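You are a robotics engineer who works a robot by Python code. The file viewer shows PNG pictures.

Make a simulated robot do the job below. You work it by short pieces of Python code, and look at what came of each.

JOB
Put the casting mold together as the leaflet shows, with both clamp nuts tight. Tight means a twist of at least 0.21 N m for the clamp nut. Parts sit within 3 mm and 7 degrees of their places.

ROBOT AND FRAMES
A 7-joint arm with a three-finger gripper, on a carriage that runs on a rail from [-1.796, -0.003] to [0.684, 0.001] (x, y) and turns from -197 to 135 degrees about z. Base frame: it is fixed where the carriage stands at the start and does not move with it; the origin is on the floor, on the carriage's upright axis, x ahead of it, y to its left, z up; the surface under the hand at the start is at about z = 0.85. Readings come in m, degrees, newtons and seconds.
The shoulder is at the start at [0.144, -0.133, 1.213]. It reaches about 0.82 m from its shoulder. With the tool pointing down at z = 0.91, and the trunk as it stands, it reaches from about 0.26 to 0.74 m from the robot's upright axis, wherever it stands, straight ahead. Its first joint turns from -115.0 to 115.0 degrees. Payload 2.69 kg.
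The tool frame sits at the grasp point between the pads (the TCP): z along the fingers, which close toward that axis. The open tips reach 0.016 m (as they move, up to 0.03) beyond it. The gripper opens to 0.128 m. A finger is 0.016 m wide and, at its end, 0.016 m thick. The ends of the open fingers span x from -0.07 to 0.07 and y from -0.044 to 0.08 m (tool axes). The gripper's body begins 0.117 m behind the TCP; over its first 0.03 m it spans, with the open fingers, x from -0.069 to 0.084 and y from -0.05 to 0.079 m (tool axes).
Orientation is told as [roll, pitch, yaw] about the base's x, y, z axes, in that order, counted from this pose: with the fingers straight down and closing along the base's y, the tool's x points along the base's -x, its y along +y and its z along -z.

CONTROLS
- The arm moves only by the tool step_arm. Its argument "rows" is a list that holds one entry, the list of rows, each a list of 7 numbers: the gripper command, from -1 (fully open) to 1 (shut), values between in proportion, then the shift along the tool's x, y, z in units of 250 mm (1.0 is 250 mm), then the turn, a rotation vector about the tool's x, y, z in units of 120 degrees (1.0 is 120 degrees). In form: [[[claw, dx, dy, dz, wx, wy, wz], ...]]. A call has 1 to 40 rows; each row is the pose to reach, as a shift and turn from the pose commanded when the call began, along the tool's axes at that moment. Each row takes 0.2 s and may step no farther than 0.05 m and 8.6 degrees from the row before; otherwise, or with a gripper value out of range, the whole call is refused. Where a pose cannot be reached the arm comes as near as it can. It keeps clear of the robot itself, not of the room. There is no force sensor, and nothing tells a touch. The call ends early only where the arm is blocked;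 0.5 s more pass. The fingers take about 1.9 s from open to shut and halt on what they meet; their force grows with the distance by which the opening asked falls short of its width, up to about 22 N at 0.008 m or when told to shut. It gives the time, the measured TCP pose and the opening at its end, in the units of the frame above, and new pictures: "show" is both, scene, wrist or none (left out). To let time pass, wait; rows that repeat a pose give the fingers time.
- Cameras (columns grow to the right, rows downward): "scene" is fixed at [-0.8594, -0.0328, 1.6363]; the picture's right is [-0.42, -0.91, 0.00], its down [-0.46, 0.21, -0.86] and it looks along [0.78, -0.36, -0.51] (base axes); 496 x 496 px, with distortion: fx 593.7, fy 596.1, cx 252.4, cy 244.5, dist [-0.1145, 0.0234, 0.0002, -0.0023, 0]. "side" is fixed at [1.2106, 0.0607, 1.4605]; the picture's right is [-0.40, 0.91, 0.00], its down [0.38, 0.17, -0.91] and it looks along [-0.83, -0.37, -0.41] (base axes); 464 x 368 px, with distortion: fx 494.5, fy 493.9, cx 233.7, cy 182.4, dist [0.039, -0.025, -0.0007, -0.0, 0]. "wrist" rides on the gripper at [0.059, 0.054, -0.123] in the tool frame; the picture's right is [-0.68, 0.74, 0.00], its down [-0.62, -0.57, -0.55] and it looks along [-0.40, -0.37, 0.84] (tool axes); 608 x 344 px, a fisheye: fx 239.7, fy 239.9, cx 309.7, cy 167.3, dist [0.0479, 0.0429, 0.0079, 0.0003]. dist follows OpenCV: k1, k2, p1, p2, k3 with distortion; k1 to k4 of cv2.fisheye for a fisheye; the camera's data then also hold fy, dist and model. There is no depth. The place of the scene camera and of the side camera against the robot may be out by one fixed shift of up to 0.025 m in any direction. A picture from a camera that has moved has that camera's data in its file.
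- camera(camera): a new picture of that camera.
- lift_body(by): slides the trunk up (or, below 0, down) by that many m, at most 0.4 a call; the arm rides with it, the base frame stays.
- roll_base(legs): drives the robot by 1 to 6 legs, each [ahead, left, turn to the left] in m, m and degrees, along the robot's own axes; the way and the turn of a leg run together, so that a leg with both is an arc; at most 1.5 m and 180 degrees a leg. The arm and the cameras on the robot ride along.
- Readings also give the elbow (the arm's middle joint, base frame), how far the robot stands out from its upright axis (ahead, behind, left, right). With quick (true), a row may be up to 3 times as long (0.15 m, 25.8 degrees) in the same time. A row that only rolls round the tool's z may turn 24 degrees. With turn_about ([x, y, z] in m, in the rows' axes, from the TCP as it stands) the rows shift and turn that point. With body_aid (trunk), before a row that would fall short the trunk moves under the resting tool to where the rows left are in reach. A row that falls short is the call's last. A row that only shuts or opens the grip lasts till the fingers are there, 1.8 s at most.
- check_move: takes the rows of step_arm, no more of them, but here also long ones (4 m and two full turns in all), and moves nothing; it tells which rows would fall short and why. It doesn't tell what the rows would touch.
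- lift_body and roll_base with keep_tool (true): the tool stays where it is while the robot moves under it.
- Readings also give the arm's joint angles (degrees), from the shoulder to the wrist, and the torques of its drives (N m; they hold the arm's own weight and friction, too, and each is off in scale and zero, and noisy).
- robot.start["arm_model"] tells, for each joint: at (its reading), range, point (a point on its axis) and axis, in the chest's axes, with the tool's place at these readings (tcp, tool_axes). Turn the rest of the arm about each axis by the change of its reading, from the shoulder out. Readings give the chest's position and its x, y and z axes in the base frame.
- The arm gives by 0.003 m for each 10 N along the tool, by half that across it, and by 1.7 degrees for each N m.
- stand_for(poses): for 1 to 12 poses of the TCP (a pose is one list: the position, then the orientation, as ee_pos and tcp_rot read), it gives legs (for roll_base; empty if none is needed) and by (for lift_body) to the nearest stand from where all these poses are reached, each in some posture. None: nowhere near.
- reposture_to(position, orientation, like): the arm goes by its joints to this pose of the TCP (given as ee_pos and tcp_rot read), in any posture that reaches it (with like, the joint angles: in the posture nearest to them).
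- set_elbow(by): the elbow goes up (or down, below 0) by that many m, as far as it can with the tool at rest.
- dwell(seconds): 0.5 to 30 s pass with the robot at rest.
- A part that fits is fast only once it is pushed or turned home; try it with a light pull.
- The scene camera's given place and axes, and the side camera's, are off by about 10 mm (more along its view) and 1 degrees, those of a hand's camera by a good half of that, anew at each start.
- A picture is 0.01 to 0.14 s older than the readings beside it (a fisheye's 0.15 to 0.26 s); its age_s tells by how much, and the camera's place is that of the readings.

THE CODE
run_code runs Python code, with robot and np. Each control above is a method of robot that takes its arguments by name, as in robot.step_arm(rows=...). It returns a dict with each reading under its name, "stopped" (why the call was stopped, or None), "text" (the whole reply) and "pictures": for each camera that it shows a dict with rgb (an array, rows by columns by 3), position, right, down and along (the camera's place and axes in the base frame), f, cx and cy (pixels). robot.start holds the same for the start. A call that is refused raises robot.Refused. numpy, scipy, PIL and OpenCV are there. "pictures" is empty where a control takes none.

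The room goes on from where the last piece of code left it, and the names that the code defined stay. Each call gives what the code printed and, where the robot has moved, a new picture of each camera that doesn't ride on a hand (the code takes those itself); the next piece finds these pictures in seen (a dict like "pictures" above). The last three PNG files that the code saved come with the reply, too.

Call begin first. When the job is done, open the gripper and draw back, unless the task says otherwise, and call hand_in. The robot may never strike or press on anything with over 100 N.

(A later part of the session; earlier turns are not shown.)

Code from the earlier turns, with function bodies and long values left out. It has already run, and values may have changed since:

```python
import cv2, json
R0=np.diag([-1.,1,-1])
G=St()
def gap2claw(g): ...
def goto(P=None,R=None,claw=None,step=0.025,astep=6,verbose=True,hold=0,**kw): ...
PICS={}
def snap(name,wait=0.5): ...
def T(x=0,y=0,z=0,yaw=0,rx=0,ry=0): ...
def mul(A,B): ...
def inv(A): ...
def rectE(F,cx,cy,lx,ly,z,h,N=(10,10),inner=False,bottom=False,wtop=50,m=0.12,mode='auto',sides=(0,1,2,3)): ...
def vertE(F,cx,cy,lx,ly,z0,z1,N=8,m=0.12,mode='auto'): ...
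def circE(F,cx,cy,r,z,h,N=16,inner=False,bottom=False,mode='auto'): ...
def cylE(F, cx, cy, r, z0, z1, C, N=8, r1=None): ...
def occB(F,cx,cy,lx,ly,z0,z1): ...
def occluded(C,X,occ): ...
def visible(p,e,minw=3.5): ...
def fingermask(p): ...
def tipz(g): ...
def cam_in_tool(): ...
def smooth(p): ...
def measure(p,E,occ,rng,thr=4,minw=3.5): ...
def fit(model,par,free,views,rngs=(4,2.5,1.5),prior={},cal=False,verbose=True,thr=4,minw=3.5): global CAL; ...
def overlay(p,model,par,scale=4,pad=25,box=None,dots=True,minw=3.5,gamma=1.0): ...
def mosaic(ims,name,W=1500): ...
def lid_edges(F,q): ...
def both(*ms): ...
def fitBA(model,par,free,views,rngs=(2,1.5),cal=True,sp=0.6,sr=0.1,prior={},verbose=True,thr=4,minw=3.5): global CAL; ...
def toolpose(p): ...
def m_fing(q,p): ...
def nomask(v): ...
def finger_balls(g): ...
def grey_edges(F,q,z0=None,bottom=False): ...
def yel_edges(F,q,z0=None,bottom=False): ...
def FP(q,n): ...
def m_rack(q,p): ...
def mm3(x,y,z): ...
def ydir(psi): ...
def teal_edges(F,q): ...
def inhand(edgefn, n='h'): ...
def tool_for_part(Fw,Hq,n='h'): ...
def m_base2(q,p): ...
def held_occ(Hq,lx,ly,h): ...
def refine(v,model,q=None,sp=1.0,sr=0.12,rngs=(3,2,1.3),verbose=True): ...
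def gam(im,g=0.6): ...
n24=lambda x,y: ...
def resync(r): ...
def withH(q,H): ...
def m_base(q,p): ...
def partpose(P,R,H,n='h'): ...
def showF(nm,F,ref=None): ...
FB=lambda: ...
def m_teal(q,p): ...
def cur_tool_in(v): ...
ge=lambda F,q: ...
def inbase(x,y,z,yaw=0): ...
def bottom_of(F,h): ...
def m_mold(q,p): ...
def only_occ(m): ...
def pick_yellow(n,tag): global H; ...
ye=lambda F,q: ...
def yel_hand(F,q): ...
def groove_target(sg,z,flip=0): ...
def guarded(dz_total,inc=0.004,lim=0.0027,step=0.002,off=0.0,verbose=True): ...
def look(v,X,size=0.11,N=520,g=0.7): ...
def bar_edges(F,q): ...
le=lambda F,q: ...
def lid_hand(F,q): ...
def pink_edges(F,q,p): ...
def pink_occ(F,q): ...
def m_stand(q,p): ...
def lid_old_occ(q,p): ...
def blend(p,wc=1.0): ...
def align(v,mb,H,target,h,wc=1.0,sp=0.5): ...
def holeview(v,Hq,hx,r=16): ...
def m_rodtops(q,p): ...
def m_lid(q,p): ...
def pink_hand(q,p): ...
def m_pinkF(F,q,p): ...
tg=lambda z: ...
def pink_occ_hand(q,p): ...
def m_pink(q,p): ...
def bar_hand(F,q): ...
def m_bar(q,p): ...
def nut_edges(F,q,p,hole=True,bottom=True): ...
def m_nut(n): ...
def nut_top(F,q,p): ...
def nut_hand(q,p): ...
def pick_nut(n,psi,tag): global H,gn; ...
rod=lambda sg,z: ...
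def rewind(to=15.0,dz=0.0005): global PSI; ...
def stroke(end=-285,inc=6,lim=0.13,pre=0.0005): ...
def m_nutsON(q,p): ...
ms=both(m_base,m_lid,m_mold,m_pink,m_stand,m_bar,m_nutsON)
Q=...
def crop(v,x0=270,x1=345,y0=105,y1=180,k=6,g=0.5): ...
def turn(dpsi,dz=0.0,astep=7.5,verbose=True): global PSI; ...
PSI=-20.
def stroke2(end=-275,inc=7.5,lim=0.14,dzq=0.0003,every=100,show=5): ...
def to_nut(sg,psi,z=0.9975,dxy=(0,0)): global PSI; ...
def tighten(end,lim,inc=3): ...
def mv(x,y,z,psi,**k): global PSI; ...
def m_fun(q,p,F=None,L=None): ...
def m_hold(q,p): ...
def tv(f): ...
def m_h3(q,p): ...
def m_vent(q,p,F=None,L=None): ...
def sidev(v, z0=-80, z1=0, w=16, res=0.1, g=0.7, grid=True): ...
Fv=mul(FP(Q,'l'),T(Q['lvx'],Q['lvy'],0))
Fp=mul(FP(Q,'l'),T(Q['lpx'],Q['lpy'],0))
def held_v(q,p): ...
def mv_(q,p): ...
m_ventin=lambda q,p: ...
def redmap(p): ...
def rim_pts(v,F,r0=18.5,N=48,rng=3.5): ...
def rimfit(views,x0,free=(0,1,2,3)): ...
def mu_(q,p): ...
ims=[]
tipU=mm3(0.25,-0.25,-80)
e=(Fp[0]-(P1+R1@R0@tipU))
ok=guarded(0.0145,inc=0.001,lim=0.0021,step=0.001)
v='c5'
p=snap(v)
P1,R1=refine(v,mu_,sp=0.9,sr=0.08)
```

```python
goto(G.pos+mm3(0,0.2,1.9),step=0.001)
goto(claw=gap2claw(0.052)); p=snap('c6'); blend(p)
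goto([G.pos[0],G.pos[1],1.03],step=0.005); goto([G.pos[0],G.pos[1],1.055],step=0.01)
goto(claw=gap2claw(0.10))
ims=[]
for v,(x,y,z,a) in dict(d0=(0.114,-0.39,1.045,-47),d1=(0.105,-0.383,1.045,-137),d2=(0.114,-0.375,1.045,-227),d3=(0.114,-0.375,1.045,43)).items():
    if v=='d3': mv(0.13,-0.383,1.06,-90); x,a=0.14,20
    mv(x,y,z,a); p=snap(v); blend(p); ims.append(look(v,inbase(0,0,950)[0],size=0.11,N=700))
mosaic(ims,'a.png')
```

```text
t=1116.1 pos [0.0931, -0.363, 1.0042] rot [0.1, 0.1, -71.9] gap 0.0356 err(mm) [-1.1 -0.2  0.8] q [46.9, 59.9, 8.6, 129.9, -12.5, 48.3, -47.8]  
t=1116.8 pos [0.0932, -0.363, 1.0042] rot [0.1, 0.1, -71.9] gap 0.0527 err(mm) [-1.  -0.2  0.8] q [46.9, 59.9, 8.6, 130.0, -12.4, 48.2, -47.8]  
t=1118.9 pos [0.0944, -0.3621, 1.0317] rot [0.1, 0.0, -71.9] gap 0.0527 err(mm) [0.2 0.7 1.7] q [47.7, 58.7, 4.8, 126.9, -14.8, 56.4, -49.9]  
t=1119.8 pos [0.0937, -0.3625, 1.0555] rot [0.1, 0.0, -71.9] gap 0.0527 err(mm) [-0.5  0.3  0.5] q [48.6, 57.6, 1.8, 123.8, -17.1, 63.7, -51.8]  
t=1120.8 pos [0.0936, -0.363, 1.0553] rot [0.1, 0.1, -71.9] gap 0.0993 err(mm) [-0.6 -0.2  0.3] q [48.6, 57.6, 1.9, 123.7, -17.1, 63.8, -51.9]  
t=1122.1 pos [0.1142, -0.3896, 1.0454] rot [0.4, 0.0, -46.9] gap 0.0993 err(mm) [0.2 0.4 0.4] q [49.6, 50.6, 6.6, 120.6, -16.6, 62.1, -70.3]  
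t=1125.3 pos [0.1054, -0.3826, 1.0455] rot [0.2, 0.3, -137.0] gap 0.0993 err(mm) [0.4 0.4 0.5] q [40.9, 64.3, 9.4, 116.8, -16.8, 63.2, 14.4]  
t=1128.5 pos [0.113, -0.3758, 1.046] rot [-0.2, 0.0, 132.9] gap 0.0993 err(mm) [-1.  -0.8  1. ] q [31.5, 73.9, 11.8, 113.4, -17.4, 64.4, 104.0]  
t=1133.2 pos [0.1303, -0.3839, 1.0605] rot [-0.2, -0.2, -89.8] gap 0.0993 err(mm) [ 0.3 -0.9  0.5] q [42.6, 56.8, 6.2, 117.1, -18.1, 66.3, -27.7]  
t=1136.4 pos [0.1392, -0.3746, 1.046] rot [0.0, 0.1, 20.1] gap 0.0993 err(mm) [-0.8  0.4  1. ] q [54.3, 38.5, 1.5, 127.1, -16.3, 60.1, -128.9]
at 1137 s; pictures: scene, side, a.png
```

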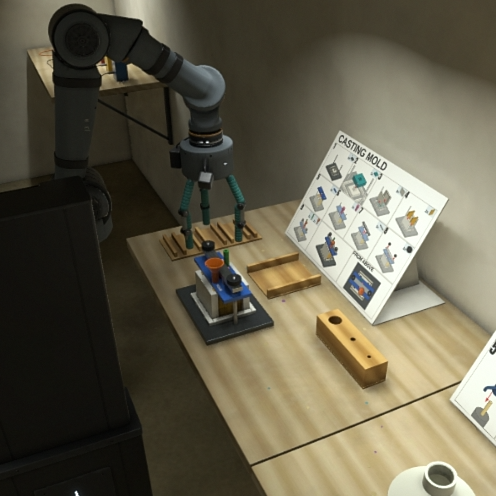

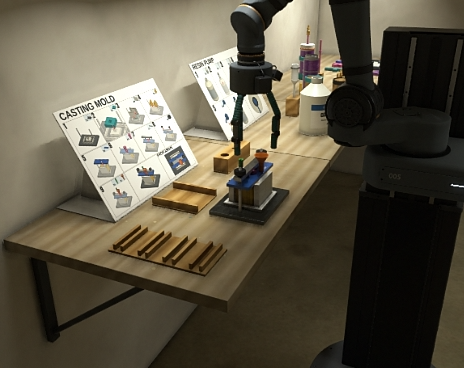

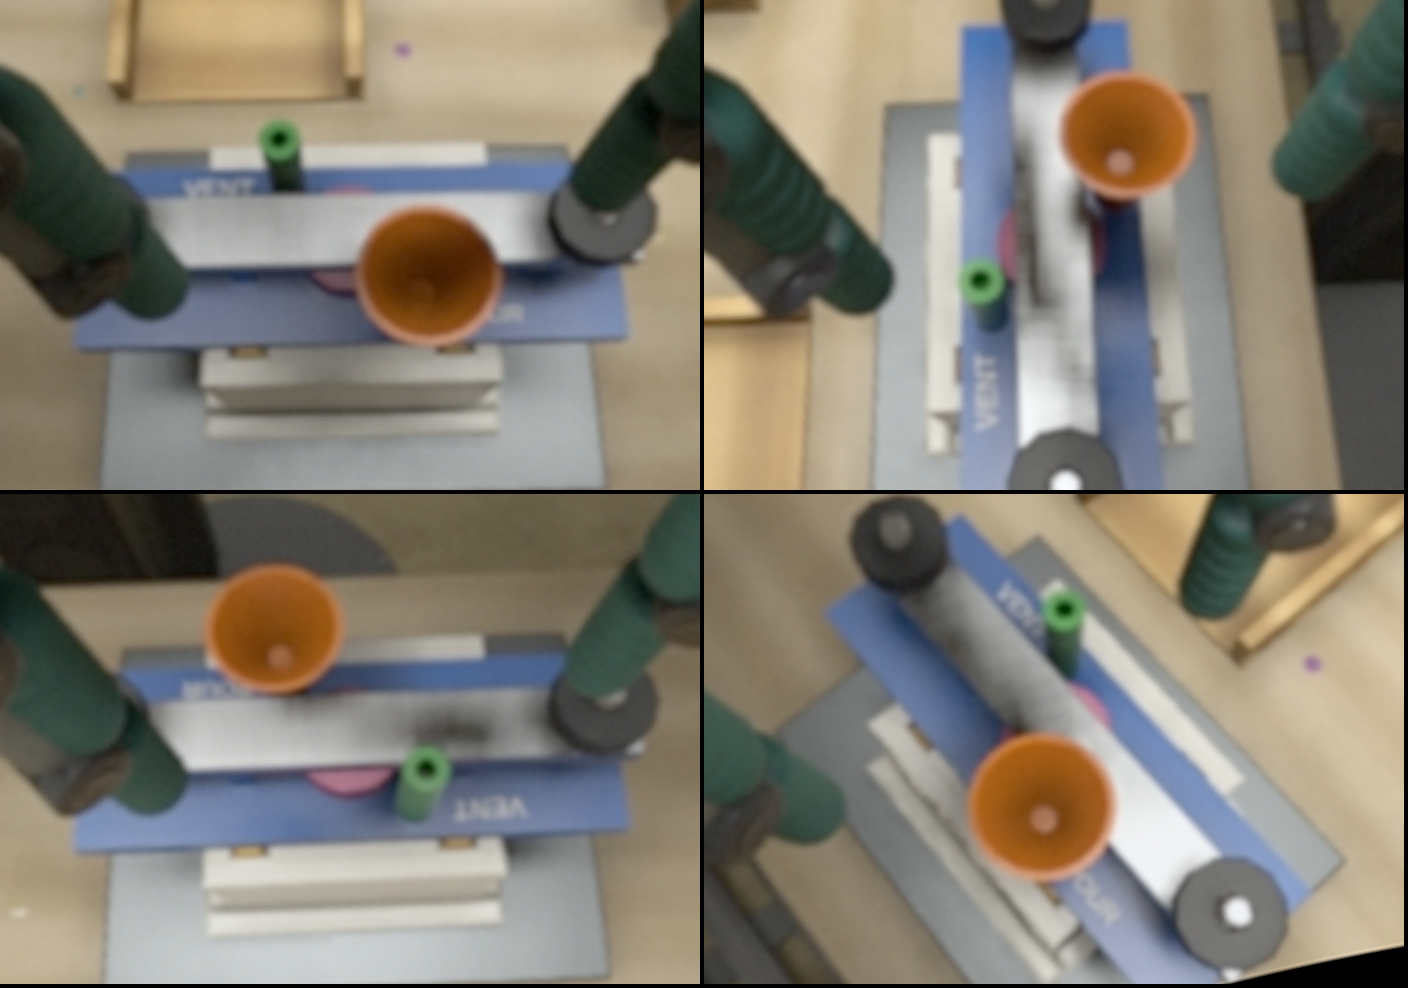

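```python
V=['d0','d1','d2','d3']
Q.update(Zx=94.1,Zy=-362.8,Zz=988.6,Zyaw=0)
def mall(q,p):
    E,O=ms(q,p); F=FP(q,'Z')
    return E+m_ventin(q,p)[0],O+[occB(F,0,0,36,36,-6,1),occB(mul(F,T(0,0,0,45)),0,0,36,36,-6,1),occB(F,0,0,16,16,-47,0)]
out=fitBA(mall,Q,['lx','ly','lz','lyaw','ry','rz','ryaw','M1x','M1y','M1z','M2x','M2y','M2z','Wx','Wy','Wz'],V,cal=False,sp=0.7,sr=0.1)
xr=rimfit(V,[94.1,-362.8,988.6,19.1]); print('expected rim',Fp[0]*1000+[0,0,46.8],'expected vent top',Fv[0]*1000+[0,0,43.2])
ims=[]
for v in ['w3','v8','w0','v13']:
    ims.append(cv2.resize(gam(PICS[v]['rgb'],1.0),None,fx=1,fy=1))
im=PICS['w0']['rgb'][150:260,90:210]; im2=PICS['w3']['rgb'][50:240,430:600]
mosaic([cv2.resize(im,None,fx=6,fy=6,interpolation=cv2.INTER_CUBIC),cv2.resize(im2,None,fx=4,fy=4,interpolation=cv2.INTER_CUBIC)],'a.png')
```

```text
n/mad: [(324, 0.2), (396, 0.22), (197, 0.32), (369, 0.22)]
lx=114.31(0.13), ly=-383.35(0.08), lz=941.57(0.23), lyaw=0.02(0.08), ry=-384.06(0.07), rz=962.97(0.25), ryaw=0.07(0.08), M1x=42.68(0.17), M1y=-383.30(0.14), M1z=977.53(0.36), M2x=186.55(0.13), M2y=-382.95(0.10), M2z=977.70(0.32), Wx=133.94(0.08), Wy=-403.34(0.09), Wz=985.00(0.27)
[43, 48, 48, 48] mad 0.18 [  94.53 -362.48  988.89   19.28]
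expected rim [  94.1015 -362.8183  988.2953] expected vent top [ 134.1376 -403.7023  984.6953]
at 1137 s; pictures: a.png
```

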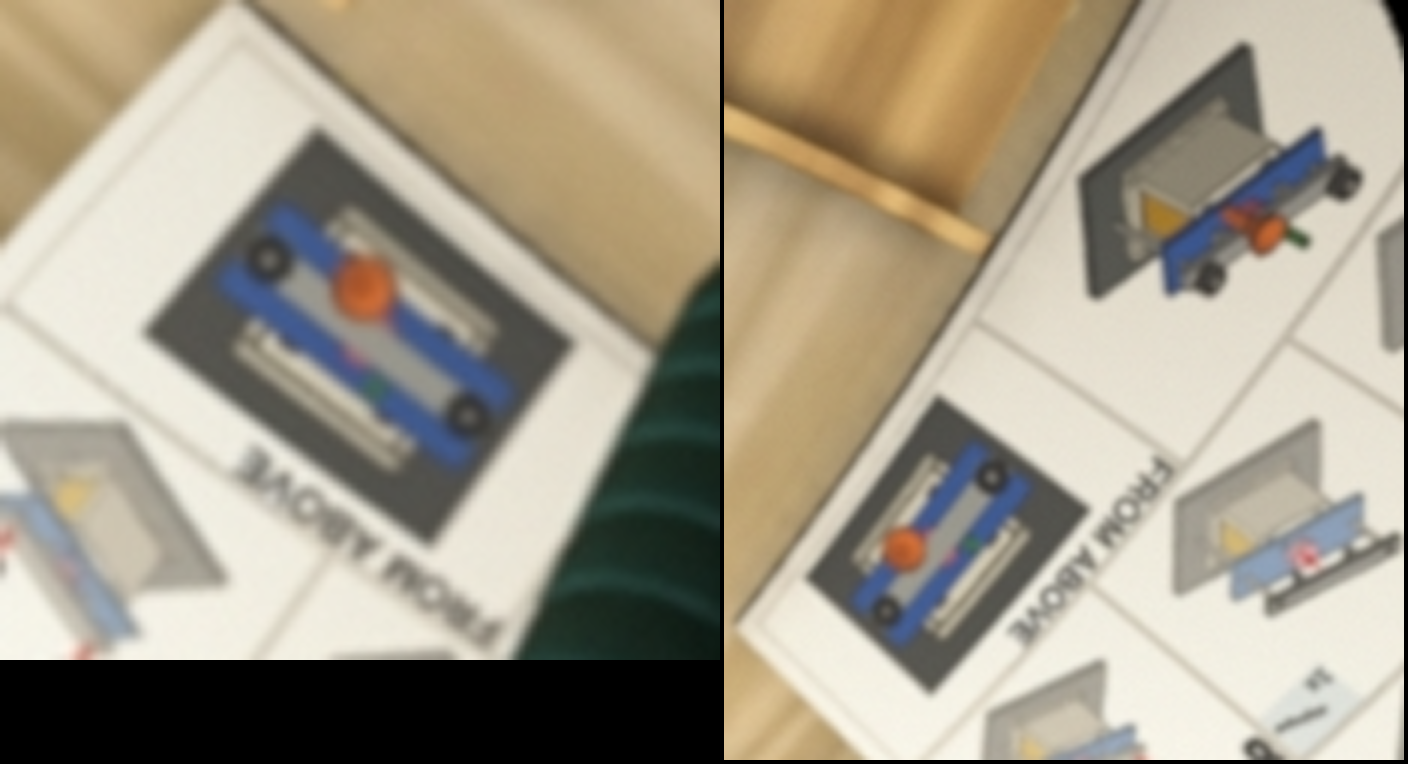

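```python
mv(G.pos[0],G.pos[1],1.12,0,step=0.015)
mv(0.25,-0.36,1.17,-20,claw=-1)
r=robot.dwell(seconds=3); print(r['ee_pos'],r['finger_gap'])
s1=robot.camera(camera='scene')['pictures']['scene']; s2=robot.camera(camera='side')['pictures']['side']
a=cv2.resize(s1['rgb'][220:360,160:300],None,fx=5,fy=5,interpolation=cv2.INTER_CUBIC); b=cv2.resize(s2['rgb'][125:235,190:310],None,fx=6,fy=6,interpolation=cv2.INTER_CUBIC)
mosaic([gam(a,0.7),gam(b,0.7)],'a.png')
mosaic([robot.start['pictures']['scene']['rgb'],s1['rgb'],robot.start['pictures']['side']['rgb'] if 'side' in robot.start['pictures'] else s2['rgb'],s2['rgb']],'b.png',W=1010)
```

```text
t=1138.8 pos [0.14, -0.3733, 1.1191] rot [-0.2, -0.2, -0.2] gap 0.0993 err(mm) [ 0.   1.7 -0.9] q [54.1, 39.0, -4.0, 113.8, -23.7, 82.9, -116.9]  
t=1140.6 pos [0.2495, -0.3601, 1.1695] rot [-0.2, 0.3, -19.9] gap 0.1276 err(mm) [-0.5 -0.1 -0.5] q [40.0, 34.6, -0.5, 97.9, -30.8, 99.4, -85.3]  
[0.2493, -0.3597, 1.1696] 0.1276
at 1144 s; pictures: scene, side, a.png, b.png
```

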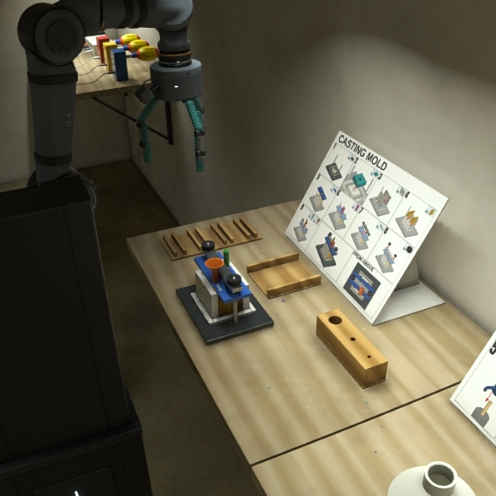

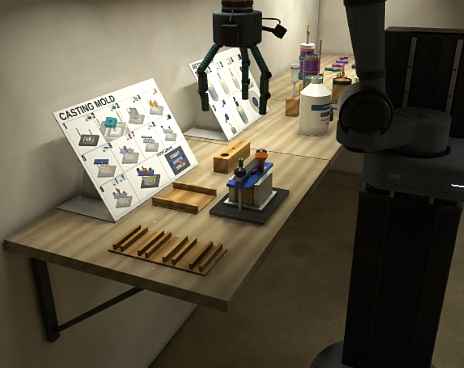

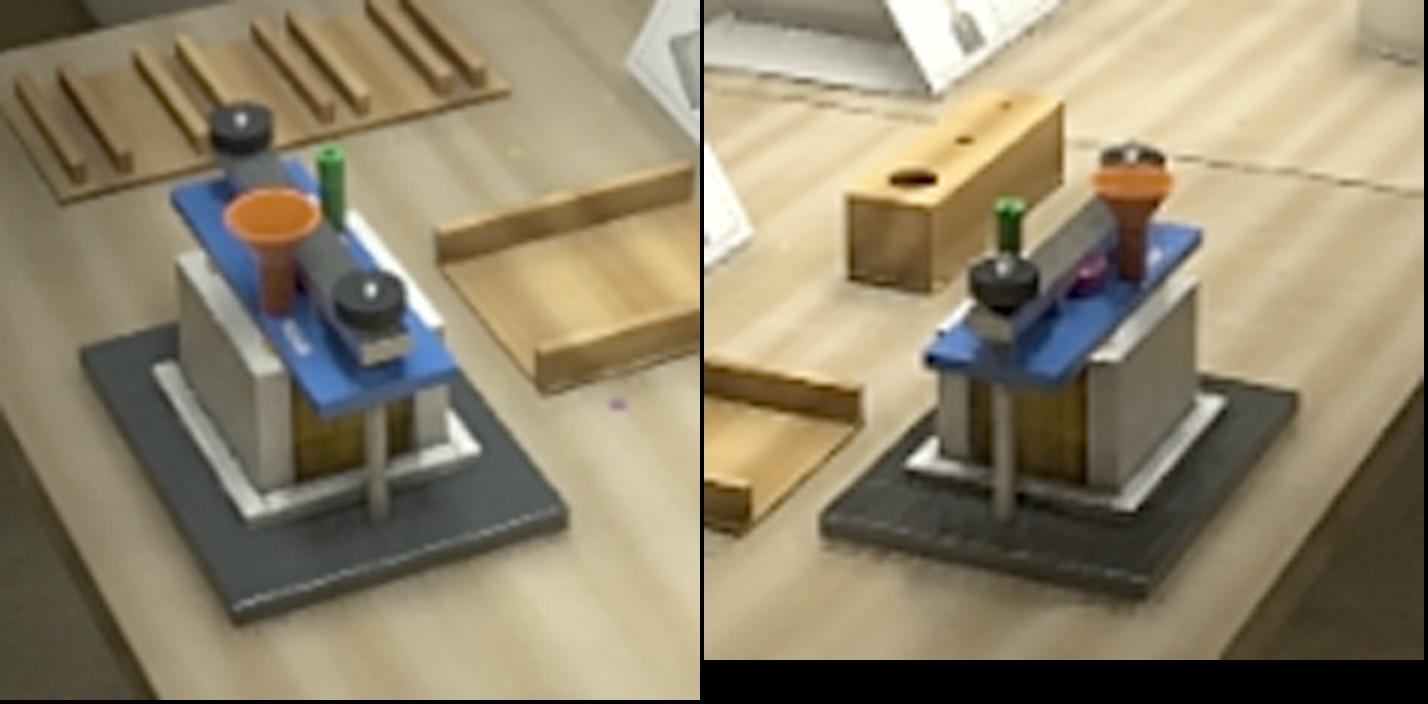

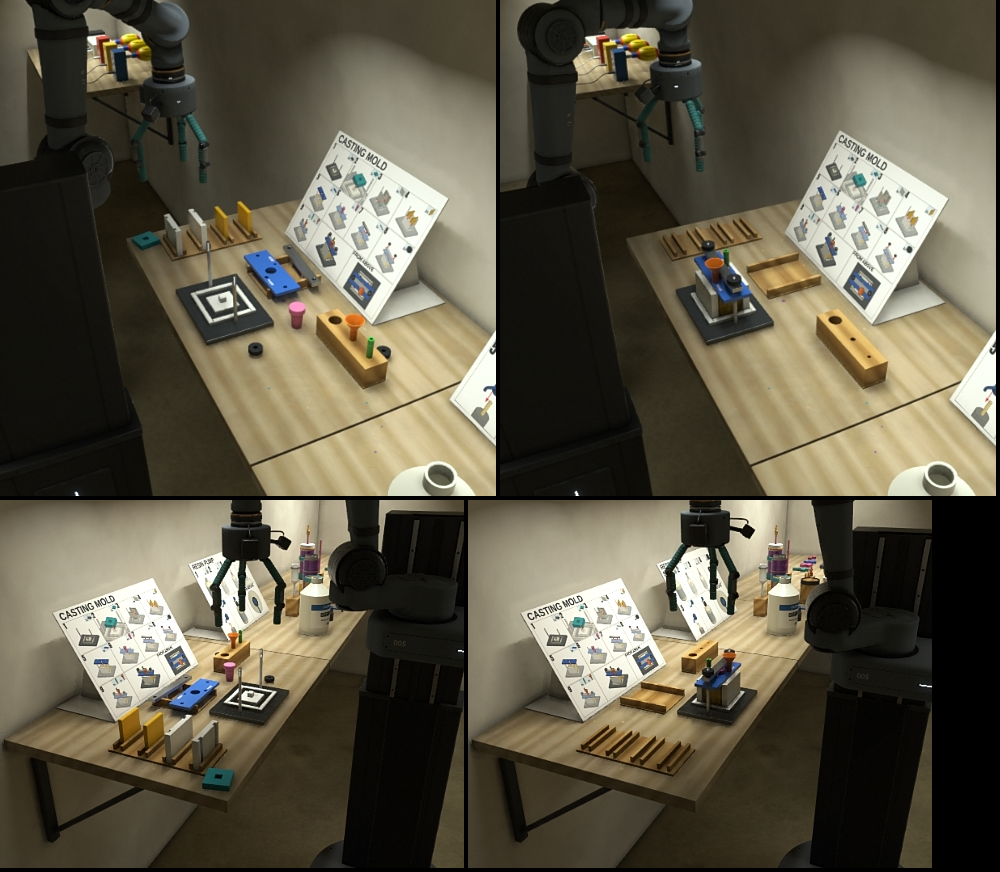

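Request:
hand_in()

```text
Handed in.
```

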